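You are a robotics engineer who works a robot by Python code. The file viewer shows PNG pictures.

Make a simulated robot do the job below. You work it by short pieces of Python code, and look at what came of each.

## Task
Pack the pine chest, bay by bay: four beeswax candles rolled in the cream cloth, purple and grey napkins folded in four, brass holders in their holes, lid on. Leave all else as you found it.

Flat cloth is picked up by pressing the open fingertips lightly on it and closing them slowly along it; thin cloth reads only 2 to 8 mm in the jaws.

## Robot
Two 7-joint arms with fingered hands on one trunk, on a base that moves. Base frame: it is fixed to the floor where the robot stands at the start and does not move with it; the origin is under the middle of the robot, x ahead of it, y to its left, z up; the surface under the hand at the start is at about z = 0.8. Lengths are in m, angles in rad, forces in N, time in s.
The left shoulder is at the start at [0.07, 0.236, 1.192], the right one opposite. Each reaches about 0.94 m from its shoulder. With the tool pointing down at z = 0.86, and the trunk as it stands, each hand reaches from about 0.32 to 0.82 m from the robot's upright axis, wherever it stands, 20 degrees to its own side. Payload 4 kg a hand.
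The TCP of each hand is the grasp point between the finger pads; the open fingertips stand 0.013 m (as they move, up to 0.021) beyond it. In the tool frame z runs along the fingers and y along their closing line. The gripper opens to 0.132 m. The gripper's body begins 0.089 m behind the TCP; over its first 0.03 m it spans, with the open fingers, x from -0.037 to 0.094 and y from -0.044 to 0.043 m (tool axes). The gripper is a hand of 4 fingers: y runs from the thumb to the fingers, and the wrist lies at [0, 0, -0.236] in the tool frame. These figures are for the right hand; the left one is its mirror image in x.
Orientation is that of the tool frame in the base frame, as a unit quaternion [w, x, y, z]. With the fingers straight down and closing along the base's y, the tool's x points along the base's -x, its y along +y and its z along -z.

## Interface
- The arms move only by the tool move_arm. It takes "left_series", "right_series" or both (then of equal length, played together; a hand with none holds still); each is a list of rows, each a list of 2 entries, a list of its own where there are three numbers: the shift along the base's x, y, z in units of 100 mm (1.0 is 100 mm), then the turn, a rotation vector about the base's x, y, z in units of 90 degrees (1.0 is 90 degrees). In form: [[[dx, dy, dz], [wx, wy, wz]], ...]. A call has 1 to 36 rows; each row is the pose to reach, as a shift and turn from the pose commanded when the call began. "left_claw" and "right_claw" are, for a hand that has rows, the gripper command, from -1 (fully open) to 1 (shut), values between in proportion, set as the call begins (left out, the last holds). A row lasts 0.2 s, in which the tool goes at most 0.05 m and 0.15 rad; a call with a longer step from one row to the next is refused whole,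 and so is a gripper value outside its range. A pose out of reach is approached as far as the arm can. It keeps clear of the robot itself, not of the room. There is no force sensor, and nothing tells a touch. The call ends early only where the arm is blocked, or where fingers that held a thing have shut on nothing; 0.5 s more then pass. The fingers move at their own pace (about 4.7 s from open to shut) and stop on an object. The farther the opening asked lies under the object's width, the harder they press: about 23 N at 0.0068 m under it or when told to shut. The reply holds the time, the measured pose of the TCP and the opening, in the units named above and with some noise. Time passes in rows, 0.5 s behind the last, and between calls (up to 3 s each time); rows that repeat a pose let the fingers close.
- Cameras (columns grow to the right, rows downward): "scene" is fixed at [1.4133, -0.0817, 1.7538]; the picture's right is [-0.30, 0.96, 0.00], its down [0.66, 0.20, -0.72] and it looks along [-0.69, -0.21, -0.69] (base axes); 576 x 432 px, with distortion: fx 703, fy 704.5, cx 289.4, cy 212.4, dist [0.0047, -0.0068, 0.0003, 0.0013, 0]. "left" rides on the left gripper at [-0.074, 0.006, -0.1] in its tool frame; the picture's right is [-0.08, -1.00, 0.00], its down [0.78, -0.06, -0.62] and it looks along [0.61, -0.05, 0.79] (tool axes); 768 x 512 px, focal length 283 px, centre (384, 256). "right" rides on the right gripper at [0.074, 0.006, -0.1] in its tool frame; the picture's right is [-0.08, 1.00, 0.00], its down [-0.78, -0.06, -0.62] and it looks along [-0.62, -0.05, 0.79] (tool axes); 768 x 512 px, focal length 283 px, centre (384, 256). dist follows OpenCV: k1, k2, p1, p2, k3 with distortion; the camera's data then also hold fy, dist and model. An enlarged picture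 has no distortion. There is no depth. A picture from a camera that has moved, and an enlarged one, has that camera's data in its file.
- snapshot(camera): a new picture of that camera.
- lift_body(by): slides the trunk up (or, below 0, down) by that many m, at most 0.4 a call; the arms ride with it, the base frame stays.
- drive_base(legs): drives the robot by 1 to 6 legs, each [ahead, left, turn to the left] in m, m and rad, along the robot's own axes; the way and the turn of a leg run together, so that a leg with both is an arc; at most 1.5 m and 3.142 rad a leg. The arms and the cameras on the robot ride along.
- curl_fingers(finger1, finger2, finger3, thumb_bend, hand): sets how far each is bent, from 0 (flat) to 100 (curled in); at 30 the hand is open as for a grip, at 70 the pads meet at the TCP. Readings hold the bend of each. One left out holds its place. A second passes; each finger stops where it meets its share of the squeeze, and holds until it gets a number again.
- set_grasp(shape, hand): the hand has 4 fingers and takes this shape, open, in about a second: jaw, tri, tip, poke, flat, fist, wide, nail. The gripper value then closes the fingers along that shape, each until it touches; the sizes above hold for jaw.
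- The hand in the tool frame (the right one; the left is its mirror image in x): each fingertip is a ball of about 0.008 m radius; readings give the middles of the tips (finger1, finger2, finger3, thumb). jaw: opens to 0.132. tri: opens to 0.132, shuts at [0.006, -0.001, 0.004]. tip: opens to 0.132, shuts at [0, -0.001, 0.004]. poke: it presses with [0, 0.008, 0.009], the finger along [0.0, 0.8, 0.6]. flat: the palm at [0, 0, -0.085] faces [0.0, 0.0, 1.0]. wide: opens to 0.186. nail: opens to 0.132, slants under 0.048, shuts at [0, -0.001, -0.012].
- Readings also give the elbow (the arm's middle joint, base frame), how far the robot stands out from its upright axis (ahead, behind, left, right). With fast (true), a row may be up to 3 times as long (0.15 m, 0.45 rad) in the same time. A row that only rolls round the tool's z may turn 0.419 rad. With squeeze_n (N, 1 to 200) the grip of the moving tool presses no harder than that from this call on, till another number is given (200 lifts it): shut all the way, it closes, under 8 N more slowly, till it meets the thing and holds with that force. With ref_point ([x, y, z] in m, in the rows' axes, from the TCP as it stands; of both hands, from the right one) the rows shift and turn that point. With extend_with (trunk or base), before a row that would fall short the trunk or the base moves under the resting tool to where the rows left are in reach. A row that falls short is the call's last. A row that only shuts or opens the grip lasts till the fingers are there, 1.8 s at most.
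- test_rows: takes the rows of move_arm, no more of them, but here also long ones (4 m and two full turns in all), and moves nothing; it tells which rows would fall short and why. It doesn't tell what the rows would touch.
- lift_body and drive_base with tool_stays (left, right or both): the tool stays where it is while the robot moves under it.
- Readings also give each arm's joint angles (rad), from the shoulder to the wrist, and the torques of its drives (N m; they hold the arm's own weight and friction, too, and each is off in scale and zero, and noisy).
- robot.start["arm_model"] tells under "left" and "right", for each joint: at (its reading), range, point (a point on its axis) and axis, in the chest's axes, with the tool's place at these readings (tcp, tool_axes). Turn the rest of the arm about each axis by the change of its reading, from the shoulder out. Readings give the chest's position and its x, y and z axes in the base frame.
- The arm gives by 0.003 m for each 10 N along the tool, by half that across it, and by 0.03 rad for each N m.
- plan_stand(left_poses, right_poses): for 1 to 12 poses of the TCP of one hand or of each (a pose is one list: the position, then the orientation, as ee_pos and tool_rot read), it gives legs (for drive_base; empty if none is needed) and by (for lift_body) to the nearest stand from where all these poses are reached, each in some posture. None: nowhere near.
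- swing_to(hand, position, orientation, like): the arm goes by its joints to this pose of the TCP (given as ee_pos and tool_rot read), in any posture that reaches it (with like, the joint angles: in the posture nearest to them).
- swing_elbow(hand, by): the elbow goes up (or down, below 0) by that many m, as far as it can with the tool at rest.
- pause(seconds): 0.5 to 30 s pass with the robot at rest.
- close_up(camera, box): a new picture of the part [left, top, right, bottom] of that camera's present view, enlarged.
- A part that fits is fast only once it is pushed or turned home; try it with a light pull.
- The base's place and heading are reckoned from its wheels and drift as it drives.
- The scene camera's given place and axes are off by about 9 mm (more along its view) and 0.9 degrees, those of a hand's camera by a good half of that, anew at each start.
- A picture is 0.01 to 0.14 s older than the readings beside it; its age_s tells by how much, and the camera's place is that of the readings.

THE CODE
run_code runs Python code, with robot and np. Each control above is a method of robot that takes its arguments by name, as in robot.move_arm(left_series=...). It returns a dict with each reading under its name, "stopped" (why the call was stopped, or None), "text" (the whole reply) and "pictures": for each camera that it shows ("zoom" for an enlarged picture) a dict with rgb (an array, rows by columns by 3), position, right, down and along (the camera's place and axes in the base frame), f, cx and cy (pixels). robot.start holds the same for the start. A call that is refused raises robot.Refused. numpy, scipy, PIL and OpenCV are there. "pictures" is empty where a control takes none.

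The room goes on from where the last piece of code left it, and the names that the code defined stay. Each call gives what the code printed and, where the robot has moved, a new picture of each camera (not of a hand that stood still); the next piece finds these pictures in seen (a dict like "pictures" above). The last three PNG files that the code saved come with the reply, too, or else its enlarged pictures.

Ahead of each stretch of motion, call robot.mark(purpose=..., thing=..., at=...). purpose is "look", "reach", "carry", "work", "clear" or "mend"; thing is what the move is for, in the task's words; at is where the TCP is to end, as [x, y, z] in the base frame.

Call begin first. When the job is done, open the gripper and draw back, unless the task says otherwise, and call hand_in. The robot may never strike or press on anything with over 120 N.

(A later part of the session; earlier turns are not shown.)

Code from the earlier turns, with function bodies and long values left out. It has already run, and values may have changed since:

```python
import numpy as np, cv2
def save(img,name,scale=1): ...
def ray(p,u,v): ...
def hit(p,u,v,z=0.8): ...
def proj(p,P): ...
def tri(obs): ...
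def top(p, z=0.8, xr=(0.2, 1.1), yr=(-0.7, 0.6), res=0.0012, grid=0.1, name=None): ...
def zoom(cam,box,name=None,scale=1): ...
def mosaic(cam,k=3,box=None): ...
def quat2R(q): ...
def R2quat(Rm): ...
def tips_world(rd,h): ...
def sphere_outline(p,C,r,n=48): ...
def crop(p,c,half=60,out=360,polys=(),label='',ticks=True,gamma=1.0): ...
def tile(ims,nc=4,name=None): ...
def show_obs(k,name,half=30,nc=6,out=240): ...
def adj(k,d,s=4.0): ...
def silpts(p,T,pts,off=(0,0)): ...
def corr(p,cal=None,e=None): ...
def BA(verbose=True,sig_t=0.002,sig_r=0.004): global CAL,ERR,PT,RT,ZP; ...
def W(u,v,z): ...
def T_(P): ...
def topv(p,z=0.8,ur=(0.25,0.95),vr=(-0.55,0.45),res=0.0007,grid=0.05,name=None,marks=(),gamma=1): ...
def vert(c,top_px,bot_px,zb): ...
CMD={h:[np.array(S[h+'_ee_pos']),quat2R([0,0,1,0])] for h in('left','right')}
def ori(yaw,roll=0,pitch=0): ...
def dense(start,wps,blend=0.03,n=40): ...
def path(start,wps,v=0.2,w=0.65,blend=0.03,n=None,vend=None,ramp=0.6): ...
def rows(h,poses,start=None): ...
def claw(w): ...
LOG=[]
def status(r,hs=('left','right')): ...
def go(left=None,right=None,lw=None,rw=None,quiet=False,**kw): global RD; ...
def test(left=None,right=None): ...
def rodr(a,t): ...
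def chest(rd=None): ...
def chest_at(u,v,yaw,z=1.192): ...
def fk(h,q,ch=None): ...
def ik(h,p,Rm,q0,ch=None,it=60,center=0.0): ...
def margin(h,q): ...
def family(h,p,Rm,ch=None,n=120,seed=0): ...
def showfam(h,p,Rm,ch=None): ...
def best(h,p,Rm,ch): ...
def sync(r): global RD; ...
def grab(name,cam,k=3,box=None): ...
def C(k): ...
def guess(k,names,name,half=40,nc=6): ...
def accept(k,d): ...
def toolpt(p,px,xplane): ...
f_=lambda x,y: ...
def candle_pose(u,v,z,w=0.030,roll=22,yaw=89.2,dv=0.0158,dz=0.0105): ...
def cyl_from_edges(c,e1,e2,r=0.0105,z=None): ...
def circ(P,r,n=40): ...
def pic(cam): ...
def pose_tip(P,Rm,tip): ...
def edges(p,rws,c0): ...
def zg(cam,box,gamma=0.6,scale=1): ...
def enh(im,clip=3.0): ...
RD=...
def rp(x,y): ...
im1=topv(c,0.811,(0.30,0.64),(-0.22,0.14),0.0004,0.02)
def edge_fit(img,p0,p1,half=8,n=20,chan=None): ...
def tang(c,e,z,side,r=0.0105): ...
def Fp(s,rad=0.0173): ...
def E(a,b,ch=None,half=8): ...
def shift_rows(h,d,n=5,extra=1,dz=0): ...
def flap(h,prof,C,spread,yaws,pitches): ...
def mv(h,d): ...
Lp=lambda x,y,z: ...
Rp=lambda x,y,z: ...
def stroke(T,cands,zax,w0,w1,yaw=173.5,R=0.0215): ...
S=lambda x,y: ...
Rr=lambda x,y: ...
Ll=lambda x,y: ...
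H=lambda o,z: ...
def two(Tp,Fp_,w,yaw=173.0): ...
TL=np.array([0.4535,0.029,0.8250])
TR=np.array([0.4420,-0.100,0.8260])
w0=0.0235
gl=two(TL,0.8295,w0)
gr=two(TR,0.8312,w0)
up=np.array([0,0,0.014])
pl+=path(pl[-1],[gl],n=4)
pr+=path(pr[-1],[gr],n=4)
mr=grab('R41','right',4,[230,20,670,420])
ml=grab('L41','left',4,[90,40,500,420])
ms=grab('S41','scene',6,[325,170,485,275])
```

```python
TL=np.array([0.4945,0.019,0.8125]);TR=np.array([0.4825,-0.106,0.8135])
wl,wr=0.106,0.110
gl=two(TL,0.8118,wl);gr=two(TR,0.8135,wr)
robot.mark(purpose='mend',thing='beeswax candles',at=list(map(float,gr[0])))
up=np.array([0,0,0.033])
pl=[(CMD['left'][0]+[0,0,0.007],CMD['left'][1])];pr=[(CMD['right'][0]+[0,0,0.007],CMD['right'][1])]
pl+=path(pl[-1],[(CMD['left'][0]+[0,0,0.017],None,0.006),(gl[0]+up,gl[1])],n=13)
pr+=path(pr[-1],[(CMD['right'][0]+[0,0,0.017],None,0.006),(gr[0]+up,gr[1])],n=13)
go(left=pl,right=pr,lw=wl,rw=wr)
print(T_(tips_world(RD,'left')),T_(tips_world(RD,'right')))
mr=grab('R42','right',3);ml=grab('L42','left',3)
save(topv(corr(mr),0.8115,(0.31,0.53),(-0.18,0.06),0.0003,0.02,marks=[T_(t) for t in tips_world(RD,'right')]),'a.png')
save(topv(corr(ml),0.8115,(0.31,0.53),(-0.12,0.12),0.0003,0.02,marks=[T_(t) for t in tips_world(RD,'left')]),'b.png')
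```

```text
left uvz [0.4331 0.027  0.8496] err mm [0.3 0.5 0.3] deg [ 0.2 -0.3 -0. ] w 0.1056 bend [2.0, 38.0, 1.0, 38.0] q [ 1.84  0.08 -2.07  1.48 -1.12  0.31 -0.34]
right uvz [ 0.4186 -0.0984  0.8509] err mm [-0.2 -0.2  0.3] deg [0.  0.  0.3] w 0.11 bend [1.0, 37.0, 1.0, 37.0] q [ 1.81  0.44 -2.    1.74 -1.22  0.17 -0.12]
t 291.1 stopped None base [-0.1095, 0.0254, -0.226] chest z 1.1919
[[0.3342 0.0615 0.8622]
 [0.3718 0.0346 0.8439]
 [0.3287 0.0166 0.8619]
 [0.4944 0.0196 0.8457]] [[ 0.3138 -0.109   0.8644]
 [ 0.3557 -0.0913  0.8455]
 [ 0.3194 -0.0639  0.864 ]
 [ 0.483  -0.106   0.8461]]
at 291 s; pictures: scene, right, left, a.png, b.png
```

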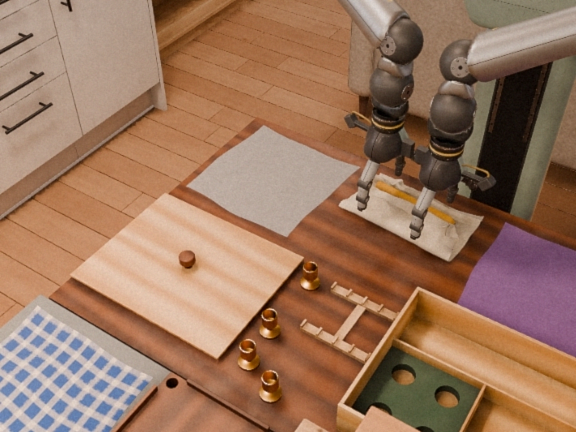

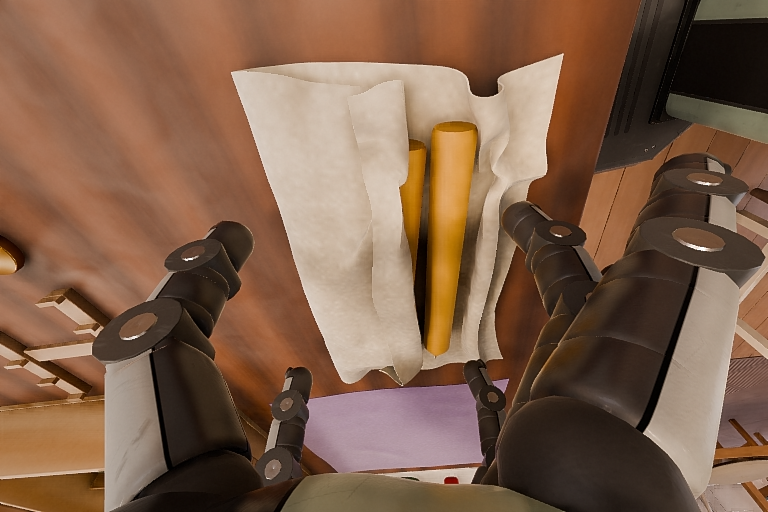

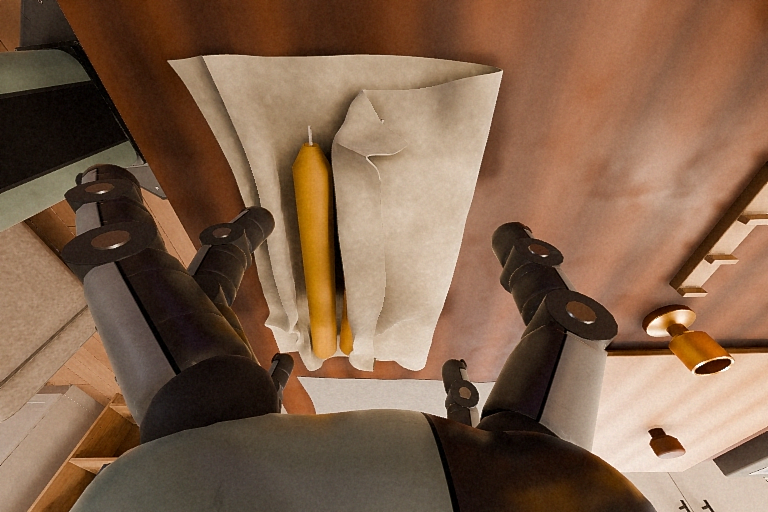

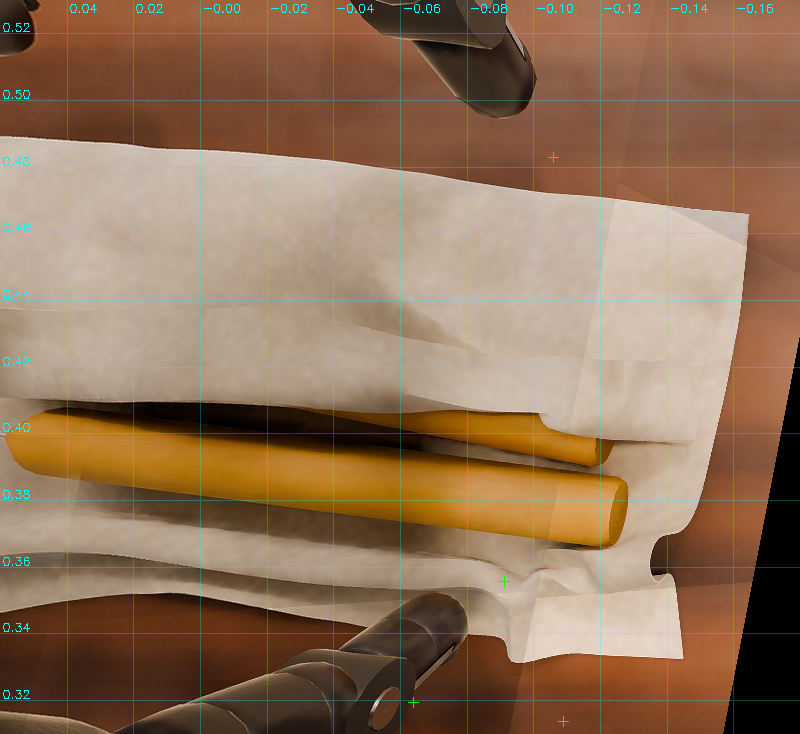

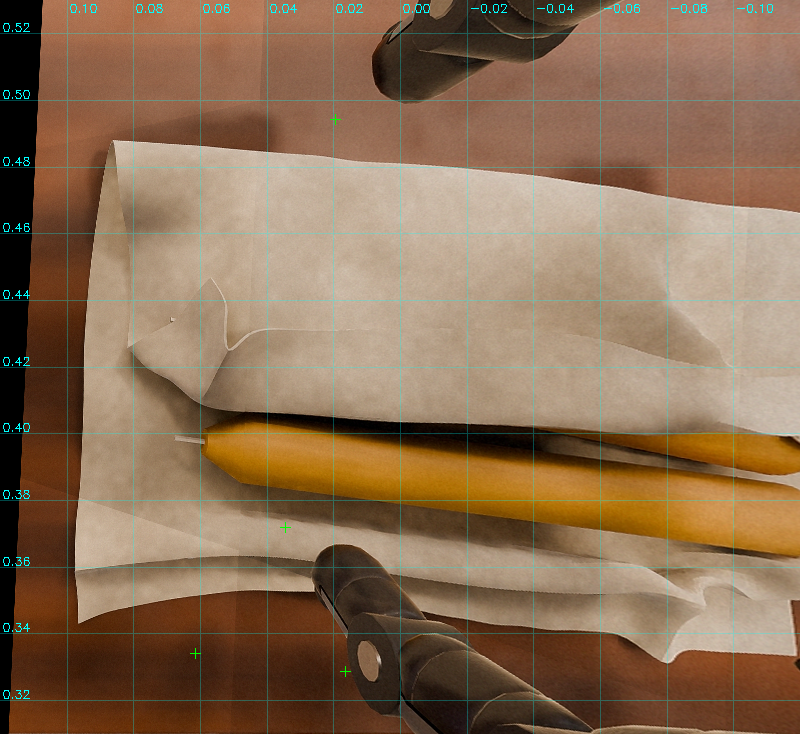

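```python
TL=np.array([0.4935,0.019,0.8125]);TR=np.array([0.4820,-0.106,0.8135])
gl=two(TL,0.8125,wl);gr=two(TR,0.8145,wr)
pl=path(CMD['left'],[gl],v=0.06);pr=path(CMD['right'],[gr],v=0.06,n=len(pl))
go(left=pl,right=pr)
print(T_(tips_world(RD,'left'))[[1,3]],T_(tips_world(RD,'right'))[[1,3]])
def sq(T,w0,w1,z0,z1,n=7,dT=-0.001):
    out=[]
    for i in range(1,n+1):
        w=max(w0-0.0056*i,w1);f=(w0-w)/(w0-w1);f2=np.clip((f-0.15)/0.85,0,1)
        out.append(two(T+[dT*f,0,0],z0+(z1-z0)*f2,w))
    return out
go(left=sq(TL,wl,0.0835,0.8125,0.8225),right=sq(TR,wr,0.0805,0.8145,0.8255),lw=0.0835,rw=0.0805)
print(T_(tips_world(RD,'left'))[[1,3]],T_(tips_world(RD,'right'))[[1,3]])
mr=grab('R43','right',3);ml=grab('L43','left',3)
save(topv(corr(mr),0.8115,(0.31,0.53),(-0.18,0.06),0.0003,0.02,marks=[T_(t) for t in tips_world(RD,'right')]),'a.png')
save(topv(corr(ml),0.8115,(0.31,0.53),(-0.12,0.12),0.0003,0.02,marks=[T_(t) for t in tips_world(RD,'left')]),'b.png')
save(zg('scene',[320,170,490,280],0.9,1.4),'c.png')
```

```text
left uvz [0.4315 0.0266 0.817 ] err mm [-0.3 -0.   0.4] deg [-0.  -0.  -0.1] w 0.1056 bend [2.0, 38.0, 1.0, 38.0] q [ 1.78  0.07 -2.1   1.45 -1.09  0.28 -0.35]
right uvz [ 0.4178 -0.0985  0.8182] err mm [-0.5 -0.4  0.1] deg [ 0.2 -0.1  0.3] w 0.11 bend [1.0, 37.0, 1.0, 37.0] q [ 1.75  0.43 -2.02  1.71 -1.18  0.13 -0.13]
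t 292.5 stopped None base [-0.1095, 0.0254, -0.226] chest z 1.1919
[[0.3701 0.0342 0.812 ]
 [0.4927 0.019  0.8124]] [[ 0.3548 -0.0914  0.8132]
 [ 0.4822 -0.1061  0.8129]]
time_s: 294.0
left_ee_pos: [0.4324, -0.0977, 0.8211]
left_tool_rot: [-0.033, -0.551, 0.832, 0.049]
left_width: 0.0832
left_shape: tip
left_bend: [3.0, 45.0, 5.0, 45.0]
left_fingertips: [[-0.0225, 0.1004, -0.0102], [0.0, 0.0485, 0.0051], [0.023, 0.0979, -0.0084], [0.0001, -0.0524, 0.0041]]
left_joint angles: [1.77, -0.012, -2.131, 1.258, -1.138, 0.457, -0.464]
left_joint torques: [24.03, 0.7, 6.05, -2.71, -0.09, 0.0, 0.13]
left_elbow: [0.341, 0.1321, 1.2439]
right_ee_pos: [0.3884, -0.2162, 0.8235]
right_tool_rot: [-0.04, -0.551, 0.831, 0.063]
right_width: 0.0804
right_shape: tip
right_bend: [2.0, 45.0, 3.0, 47.0]
right_fingertips: [[0.0233, 0.1021, -0.0116], [0.0001, 0.0502, 0.0054], [-0.0231, 0.0989, -0.0091], [0.0006, -0.0483, 0.0043]]
right_joint angles: [1.74, 0.377, -2.025, 1.515, -1.223, 0.319, -0.271]
right_joint torques: [21.62, -0.27, 8.1, -0.89, -0.14, 0.14, -0.02]
right_elbow: [0.2081, -0.393, 1.2349]
left joints allow a turn about the tool's z of: [2.793, -3.665]
right joints allow a turn about the tool's z of: [3.316, -2.967]
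trunk travel left (down, up): [-0.671, 0.269]
robot x, y, heading: [-0.1095, 0.0254, -0.226]
stands out: [0.64, 0.29, 0.3, 0.42]
chest position: [-0.1026, 0.0232, 1.1918]
chest axes: [[0.9748, -0.2229, -0.0045], [0.2229, 0.9748, 0.0007], [0.0042, -0.0017, 1.0]]
stopped in row 7 (right hand): the held thing left the tool; the commanded pose is now the measured one
left uvz [0.4426 0.0253 0.8211] err mm [-0.1  0.2 -0.6] deg [-0.1  0.   0. ] w 0.0832 bend [3.0, 45.0, 5.0, 45.0] q [ 1.77 -0.01 -2.13  1.26 -1.14  0.46 -0.46]
right uvz [ 0.4329 -0.1008  0.8235] err mm [ 0.1 -0.7 -0.2] deg [0.2 0.4 0.1] w 0.0804 bend [2.0, 45.0, 3.0, 47.0] q [ 1.74  0.38 -2.02  1.52 -1.22  0.32 -0.27]
t 294.0 stopped stopped in row 7 (right hand): the held thing left the tool; the commanded pose is now the measured one base [-0.1095, 0.0254, -0.226] chest z 1.1918
[[0.3942 0.0312 0.8218]
 [0.4937 0.0189 0.8108]] [[ 0.3829 -0.0948  0.8256]
 [ 0.4797 -0.107   0.8121]]
at 295 s; pictures: scene, right, left, a.png, b.png, c.png
```

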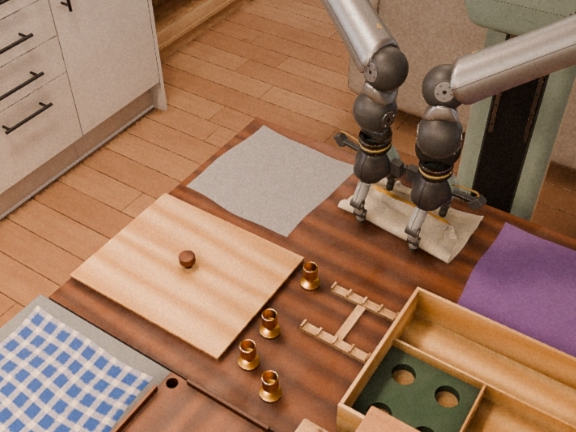

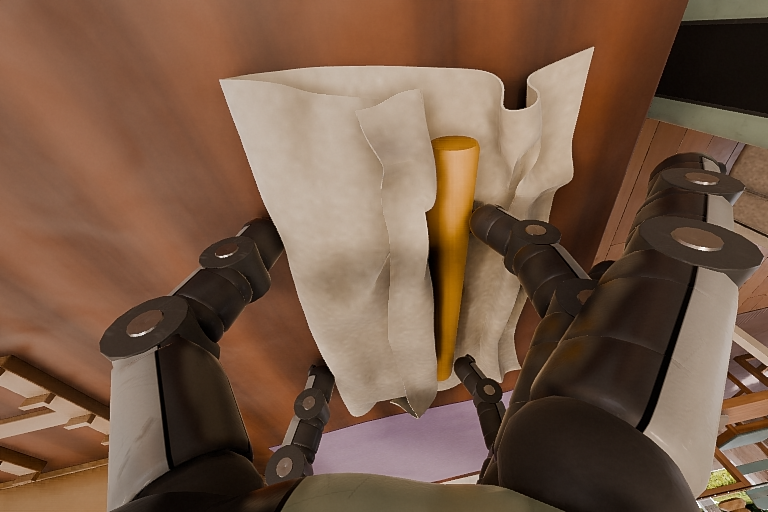

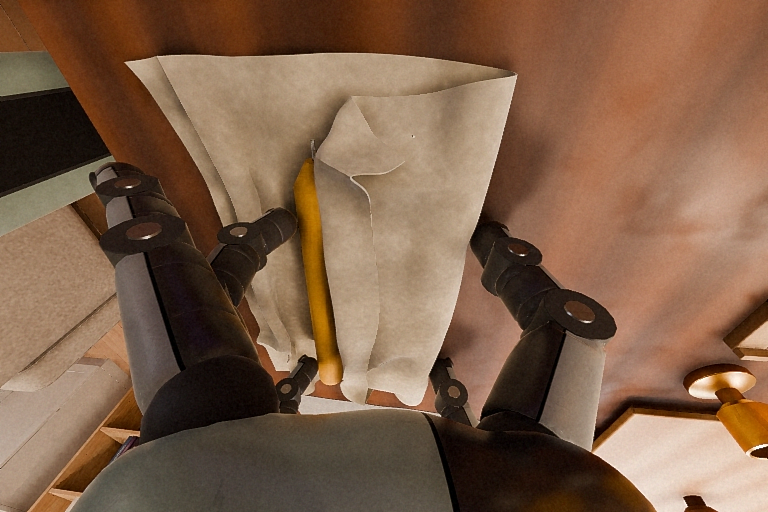

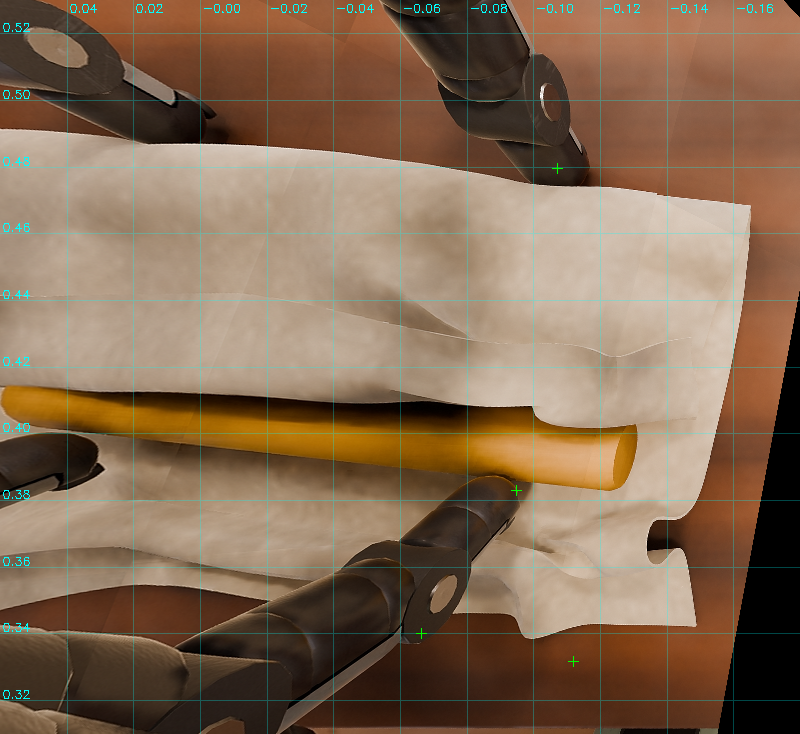

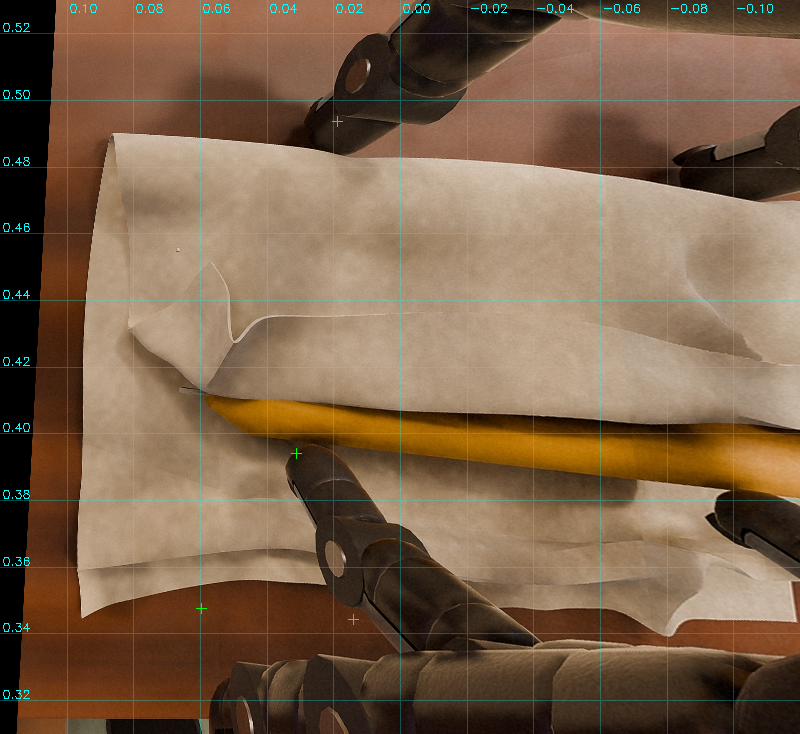

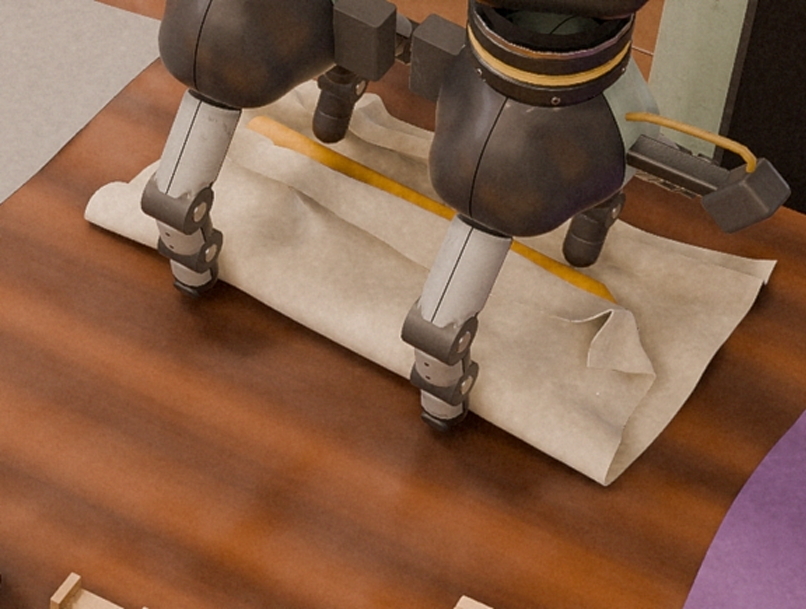

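```python
sync(RD)
TL=np.array([0.461,0.027,0.8250]);TR=np.array([0.4502,-0.100,0.8256])
w0=0.0045
gl=two(TL,0.8262,w0);gr=two(TR,0.8270,w0)
robot.mark(purpose='mend',thing='cream cloth',at=list(map(float,gr[0])))
pl=path(CMD['left'],[(CMD['left'][0]+[0,0,0.034],None)],n=5);pr=path(CMD['right'],[(CMD['right'][0]+[0,0,0.034],None)],n=5)
go(left=pl,right=pr,lw=0.088,rw=0.085,quiet=True)
up=np.array([0,0,0.022])
pl=path(CMD['left'],[(gl[0]+up,gl[1])],n=15);pr=path(CMD['right'],[(gr[0]+up,gr[1])],n=15)
go(left=pl,right=pr,lw=w0,rw=w0)
print(T_(tips_world(RD,'left')),T_(tips_world(RD,'right')))
mr=grab('R44','right',3);ml=grab('L44','left',3)
save(topv(corr(mr),0.824,(0.35,0.51),(-0.18,0.02),0.00025,0.02,marks=[T_(t) for t in tips_world(RD,'right')]),'a.png')
save(topv(corr(ml),0.824,(0.35,0.51),(-0.08,0.12),0.00025,0.02,marks=[T_(t) for t in tips_world(RD,'left')]),'b.png')
```

```text
left uvz [0.4497 0.0276 0.8529] err mm [-0.5 -0.7  1.1] deg [-0.2 -0.2 -0.1] w 0.0056 bend [1.0, 69.0, 4.0, 69.0] q [ 1.86 -0.04 -2.2   1.25 -1.09  0.6  -0.45]
right uvz [ 0.4391 -0.0985  0.8527] err mm [-0.4  0.2  0.2] deg [0.  0.  0.1] w 0.0048 bend [1.0, 69.0, 2.0, 68.0] q [ 1.78  0.37 -2.    1.5  -1.27  0.37 -0.28]
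t 301.5 stopped None base [-0.1095, 0.0254, -0.226] chest z 1.1919
[[0.3529 0.0636 0.8795]
 [0.4391 0.0284 0.849 ]
 [0.3494 0.0168 0.8763]
 [0.4608 0.0265 0.8468]] [[ 0.3383 -0.1092  0.8808]
 [ 0.429  -0.0966  0.8493]
 [ 0.3435 -0.0628  0.8807]
 [ 0.4502 -0.0996  0.8482]]
at 302 s; pictures: scene, right, left, a.png, b.png
```

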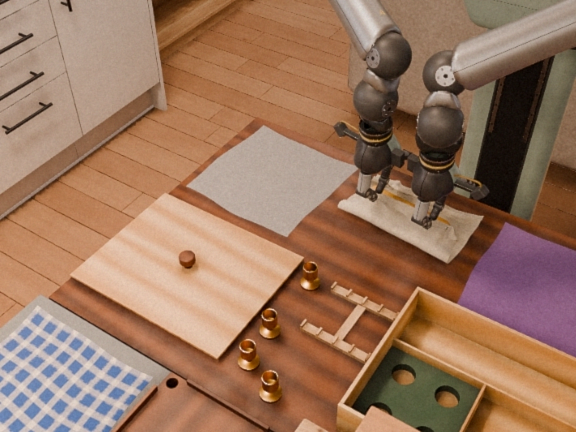

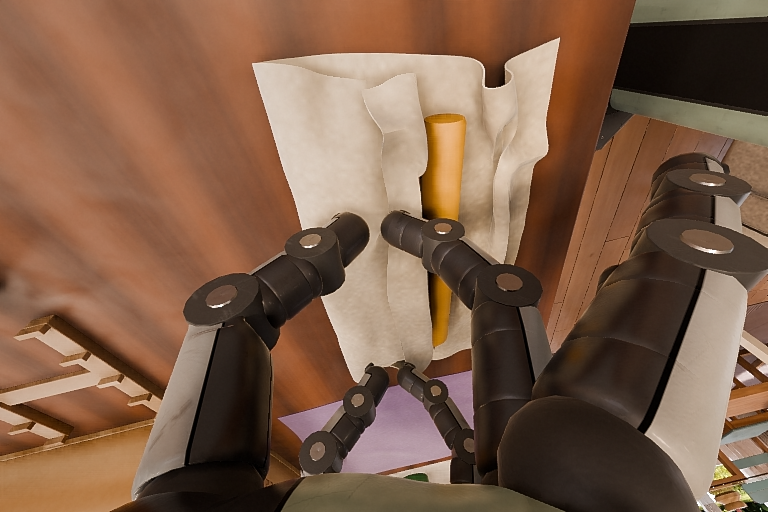

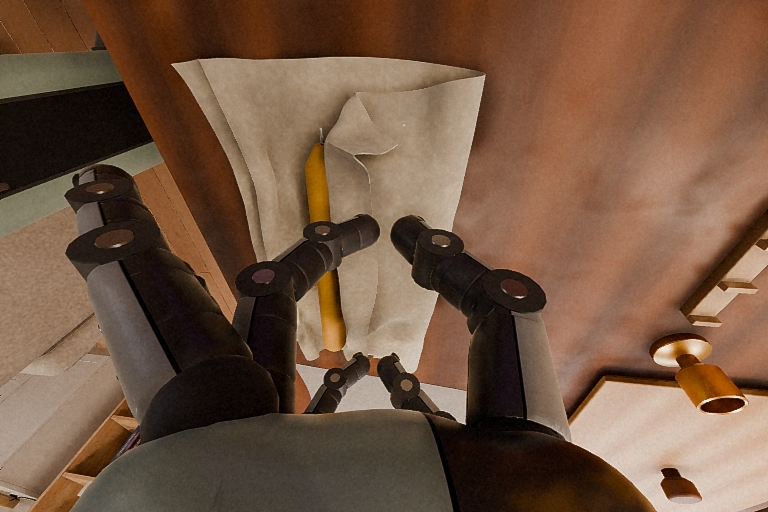

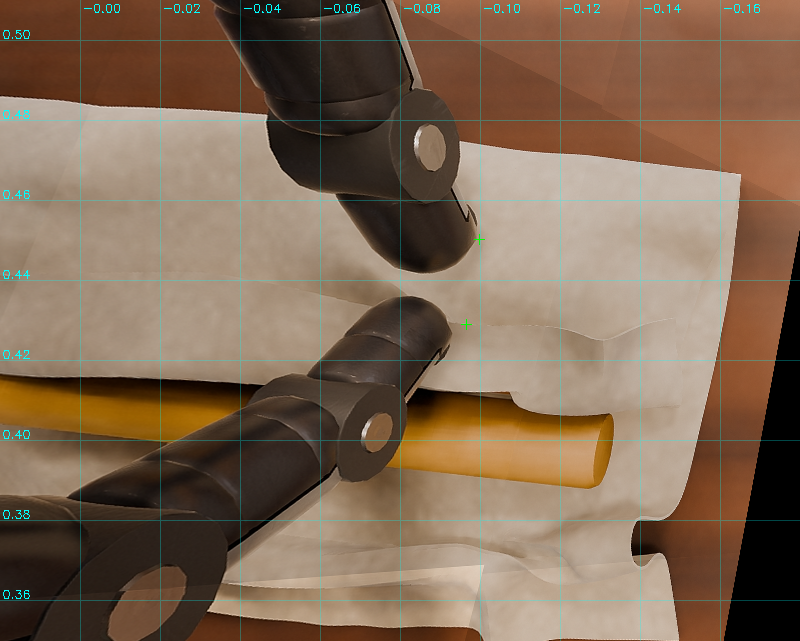

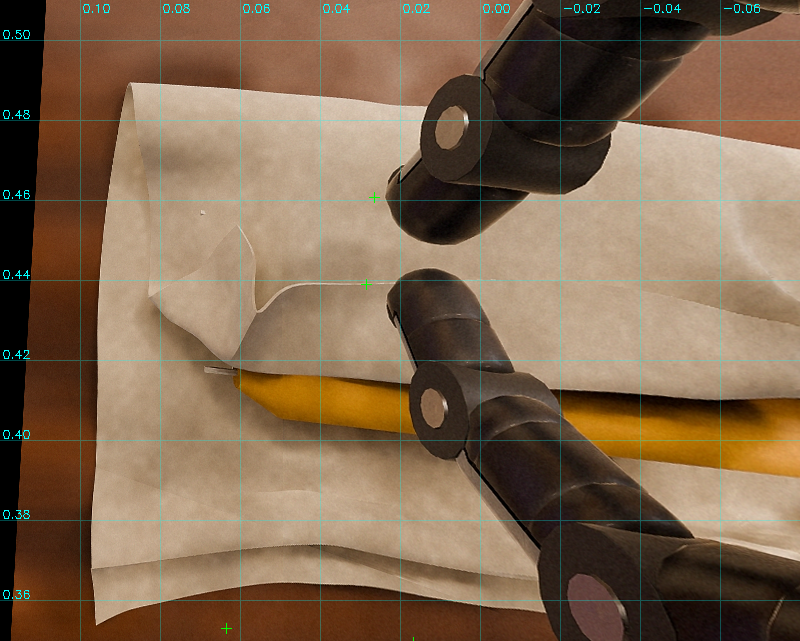

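```python
def stroke2(T,cands,zax,w0,w1,R=0.0187,zmin=0.012):
    out=[];n=int(np.ceil((w1-w0)/0.0056))
    for i in range(n+2):
        w=min(w0+0.0056*i,w1);L=w+0.0165
        uf=T[0]-L*0.99
        zf=zax+max(np.sqrt(max(R*R-(uf-c)**2,zmin**2)) for c in cands)
        out.append(two(T,zf,w))
    return out
TL=np.array([0.4645,0.0275,0.8260]);TR=np.array([0.4535,-0.100,0.8270])
sl=stroke2(TL,[0.4085,0.4295,0.4505],0.8105,0.005,0.056);sr=stroke2(TR,[0.3975,0.4185,0.4395],0.8115,0.005,0.056)
pl=path(CMD['left'],[sl[0]],v=0.04);pr=path(CMD['right'],[sr[0]],v=0.04,n=len(pl))
go(left=pl,right=pr)
print(T_(tips_world(RD,'left'))[[1,3]],T_(tips_world(RD,'right'))[[1,3]])
for r in LOG[-2:]: print(np.round(r['left_joint torques'],2),np.round(r['right_joint torques'],2))
tile([zg('left',[280,140,480,290],0.8),zg('right',[280,140,480,290],0.8)],2,'a.png')
save(zg('scene',[345,185,455,255],0.9,1.4),'c.png')
```

```text
left uvz [0.4536 0.029  0.8319] err mm [0.  0.2 0.8] deg [ 0.2 -0.1  0.1] w 0.0056 bend [1.0, 69.0, 4.0, 69.0] q [ 1.84 -0.09 -2.29  1.19 -1.03  0.66 -0.44]
right uvz [ 0.442  -0.0985  0.8331] err mm [-0.6  0.2  1. ] deg [0.1 0.  0.1] w 0.0044 bend [1.0, 69.0, 2.0, 68.0] q [ 1.75  0.35 -2.02  1.45 -1.25  0.36 -0.31]
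t 303.2 stopped None base [-0.1095, 0.0254, -0.226] chest z 1.1914
[[0.4429 0.0299 0.8283]
 [0.4638 0.0275 0.8277]] [[ 0.4319 -0.0966  0.8298]
 [ 0.4525 -0.0994  0.8275]]
[23.74  1.8   5.27 -3.81 -0.15  0.11  0.09] [21.07  0.3   8.19 -1.6  -0.01  0.23 -0.05]
[23.83  1.5   4.7  -3.92 -0.1  -0.07  0.08] [21.19  0.37  7.73 -1.24 -0.17  0.14 -0.04]
at 303 s; pictures: scene, right, left, a.png, c.png
```

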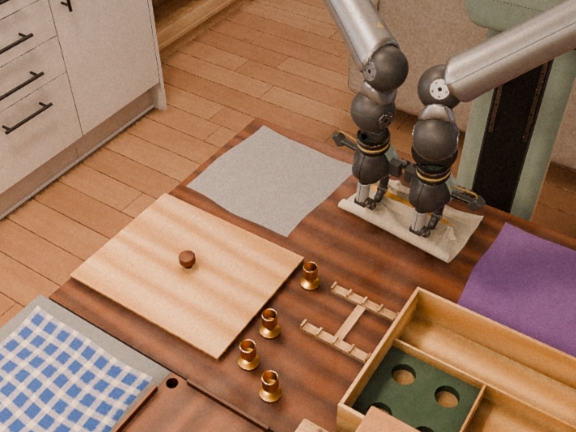

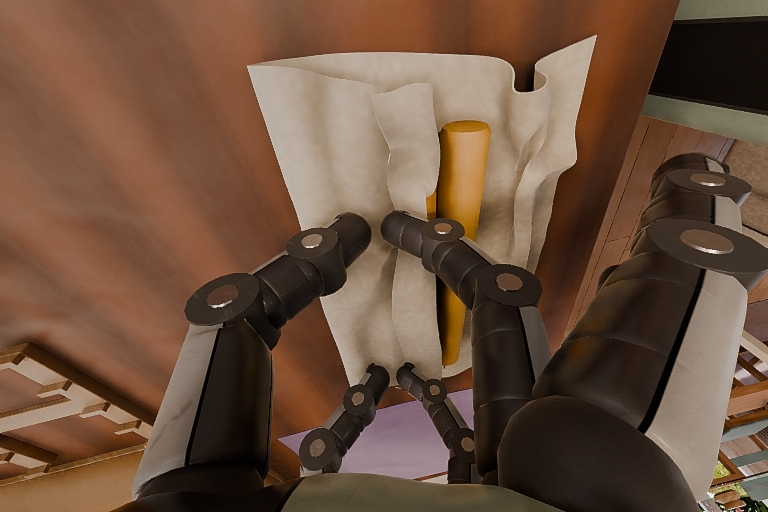

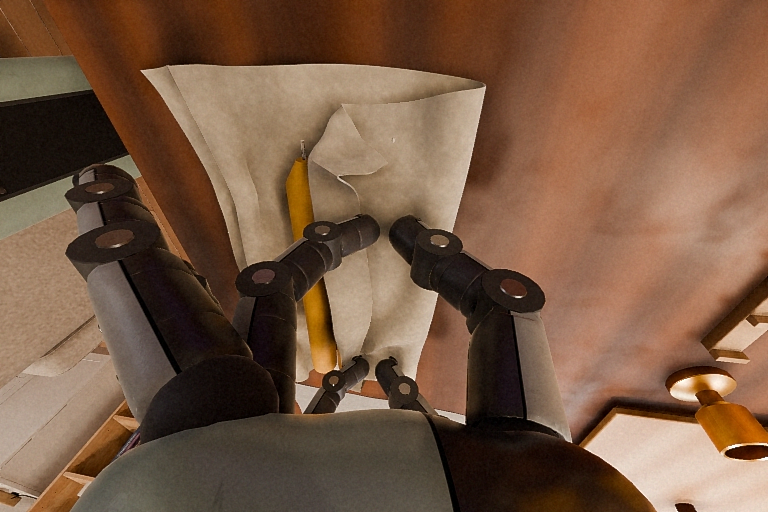

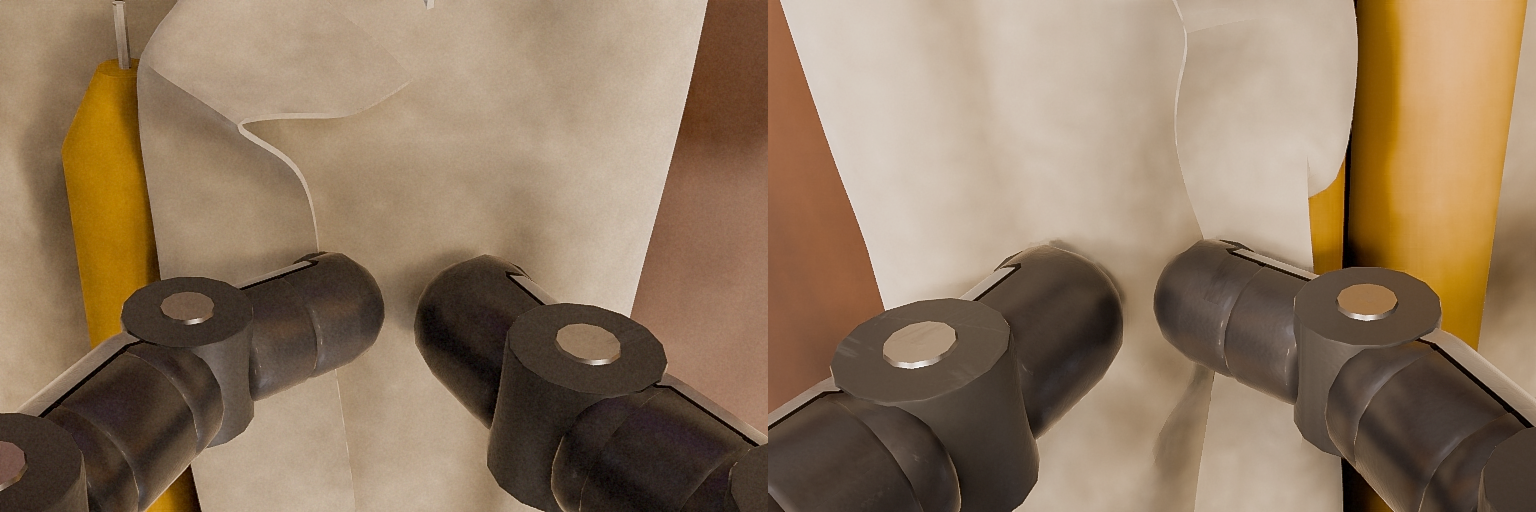

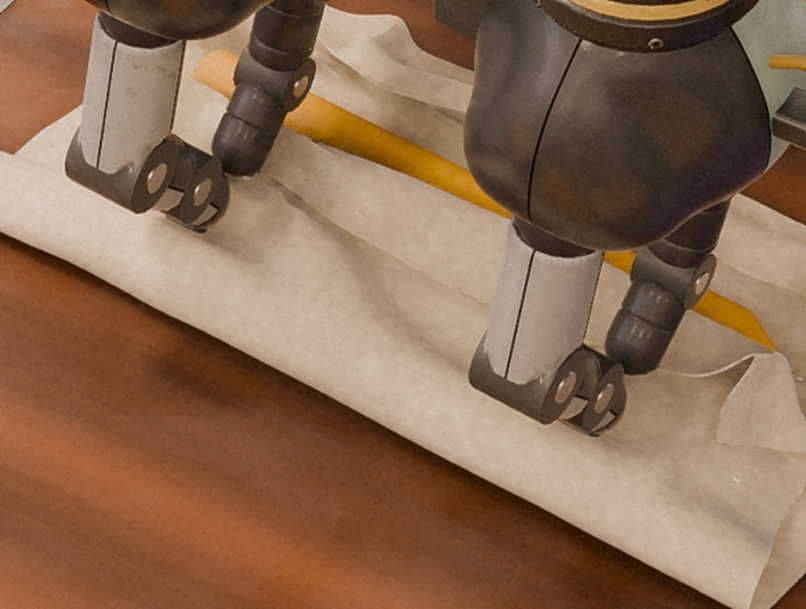

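```python
TL=np.array([0.4645,0.0275,0.8242]);TR=np.array([0.4535,-0.100,0.8250])
sl=stroke2(TL,[0.4095,0.4305,0.4515],0.8100,0.005,0.056);sr=stroke2(TR,[0.3985,0.4195,0.4405],0.8110,0.005,0.056)
r=go(left=sl[1:],right=sr[1:],lw=0.056,rw=0.056)
print(T_(tips_world(RD,'left'))[[1,3]],T_(tips_world(RD,'right'))[[1,3]])
tile([zg('left',[170,40,560,300],0.8),zg('right',[220,40,610,300],0.8)],2,'a.png')
save(zg('scene',[320,170,490,280],0.9,1.4),'c.png')
```

```text
time_s: 304.3
left_ee_pos: [0.4415, -0.0942, 0.8312]
left_tool_rot: [-0.04, -0.556, 0.827, 0.074]
left_width: 0.0304
left_shape: tip
left_bend: [1.0, 62.0, 4.0, 60.0]
left_fingertips: [[-0.0237, 0.1032, -0.0125], [0.0, 0.021, 0.0057], [0.0233, 0.0995, -0.0086], [0.0004, -0.0249, 0.0025]]
left_joint angles: [1.848, -0.089, -2.299, 1.206, -1.026, 0.656, -0.421]
left_joint torques: [25.34, 1.89, 5.22, -3.35, -0.18, -0.2, 0.12]
left_elbow: [0.3288, 0.111, 1.2651]
right_ee_pos: [0.3943, -0.2162, 0.8322]
right_tool_rot: [-0.049, -0.553, 0.828, 0.081]
right_width: 0.0584
right_shape: tip
right_bend: [1.0, 53.0, 2.0, 50.0]
right_fingertips: [[0.0227, 0.1019, -0.0127], [0.0004, 0.0357, 0.0048], [-0.024, 0.1023, -0.0125], [-0.0001, -0.0411, 0.0031]]
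right_joint angles: [1.744, 0.353, -2.019, 1.443, -1.257, 0.386, -0.323]
right_joint torques: [22.39, -0.49, 8.36, -1.14, -0.12, 0.1, -0.01]
right_elbow: [0.2119, -0.3849, 1.2359]
left joints allow a turn about the tool's z of: [2.793, 0.0]
right joints allow a turn about the tool's z of: [3.316, -2.967]
trunk travel left (down, up): [-0.671, 0.269]
robot x, y, heading: [-0.1096, 0.0254, -0.226]
stands out: [0.65, 0.29, 0.3, 0.41]
chest position: [-0.1029, 0.0226, 1.1907]
chest axes: [[0.9747, -0.2233, -0.0045], [0.2233, 0.9747, 0.0015], [0.0041, -0.0024, 1.0]]
stopped in row 3 (left hand): the arm was blocked; the commanded pose is now the measured one
left uvz [0.4504 0.0311 0.8312] err mm [22.8 -0.9  4. ] deg [2.1 9.7 0.8] w 0.0304 bend [1.0, 62.0, 4.0, 60.0] q [ 1.85 -0.09 -2.3   1.21 -1.03  0.66 -0.42]
right uvz [ 0.4386 -0.0991  0.8322] err mm [22.  -3.7  4.1] deg [ 1.8 10.9  0.5] w 0.0584 bend [1.0, 53.0, 2.0, 50.0] q [ 1.74  0.35 -2.02  1.44 -1.26  0.39 -0.32]
t 304.3 stopped stopped in row 3 (left hand): the arm was blocked; the commanded pose is now the measured one base [-0.1096, 0.0254, -0.226] chest z 1.1907
[[0.4288 0.0335 0.8291]
 [0.4743 0.0282 0.8246]] [[ 0.4028 -0.0954  0.8342]
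 [ 0.4782 -0.1035  0.8214]]
at 305 s; pictures: scene, right, left, a.png, c.png
```

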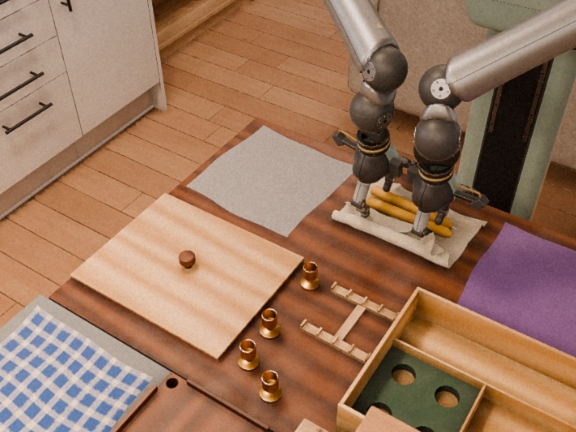

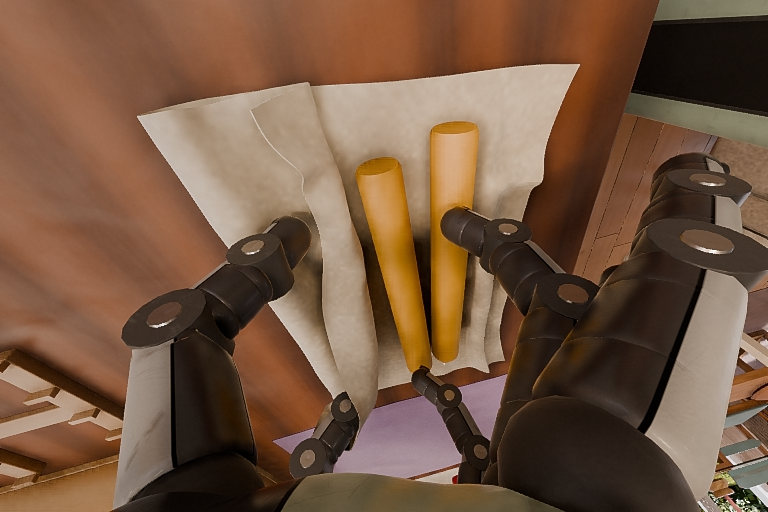

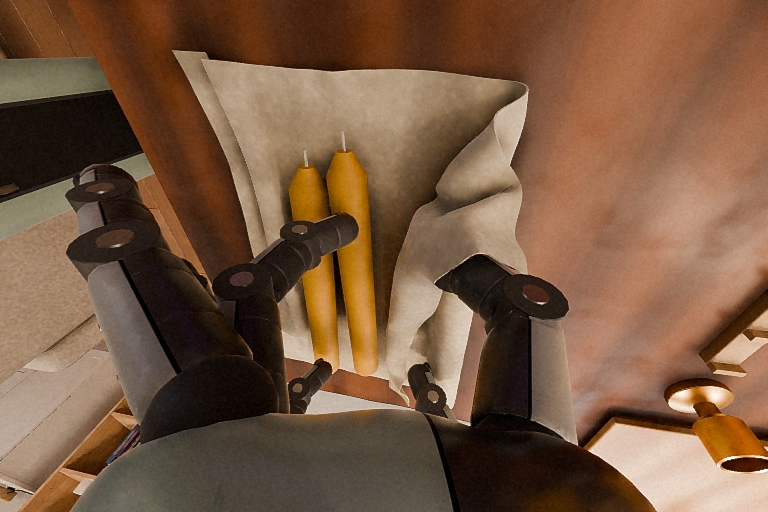

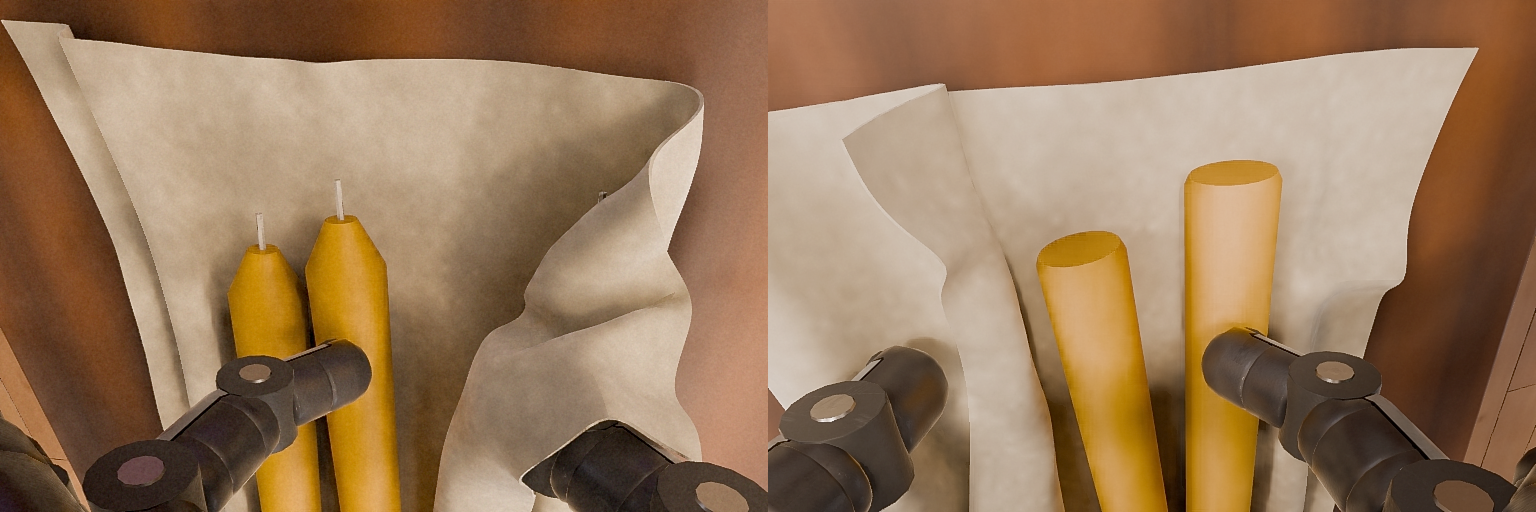

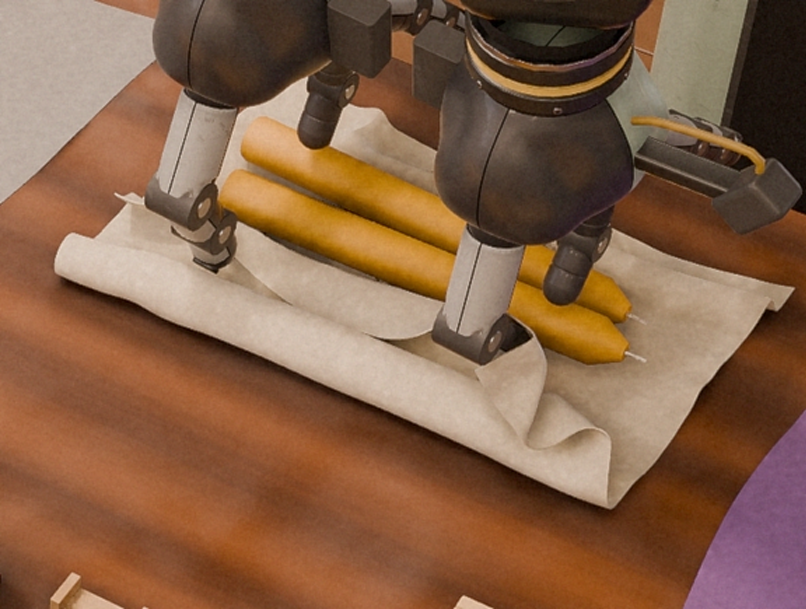

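```python
sync(RD)
mr=grab('R45','right',4,[100,30,620,480]);ml=grab('L45','left',4,[150,30,620,460]);ms=grab('S45','scene',6,[325,170,495,280])
save(enh(mr['rgb'],2),'a.png',0.55)
save(enh(ml['rgb'],2),'b.png',0.55)
save(enh(ms['rgb'],2),'c.png',1.3)
print(T_(tips_world(RD,'left')),T_(tips_world(RD,'right')))
```

```text
[[0.3538 0.0651 0.8611]
 [0.4288 0.0335 0.8291]
 [0.3517 0.0181 0.8559]
 [0.4743 0.0282 0.8246]] [[ 0.3389 -0.1108  0.8637]
 [ 0.4028 -0.0954  0.8342]
 [ 0.3439 -0.0643  0.8639]
 [ 0.4782 -0.1035  0.8214]]
at 305 s; pictures: a.png, b.png, c.png
```

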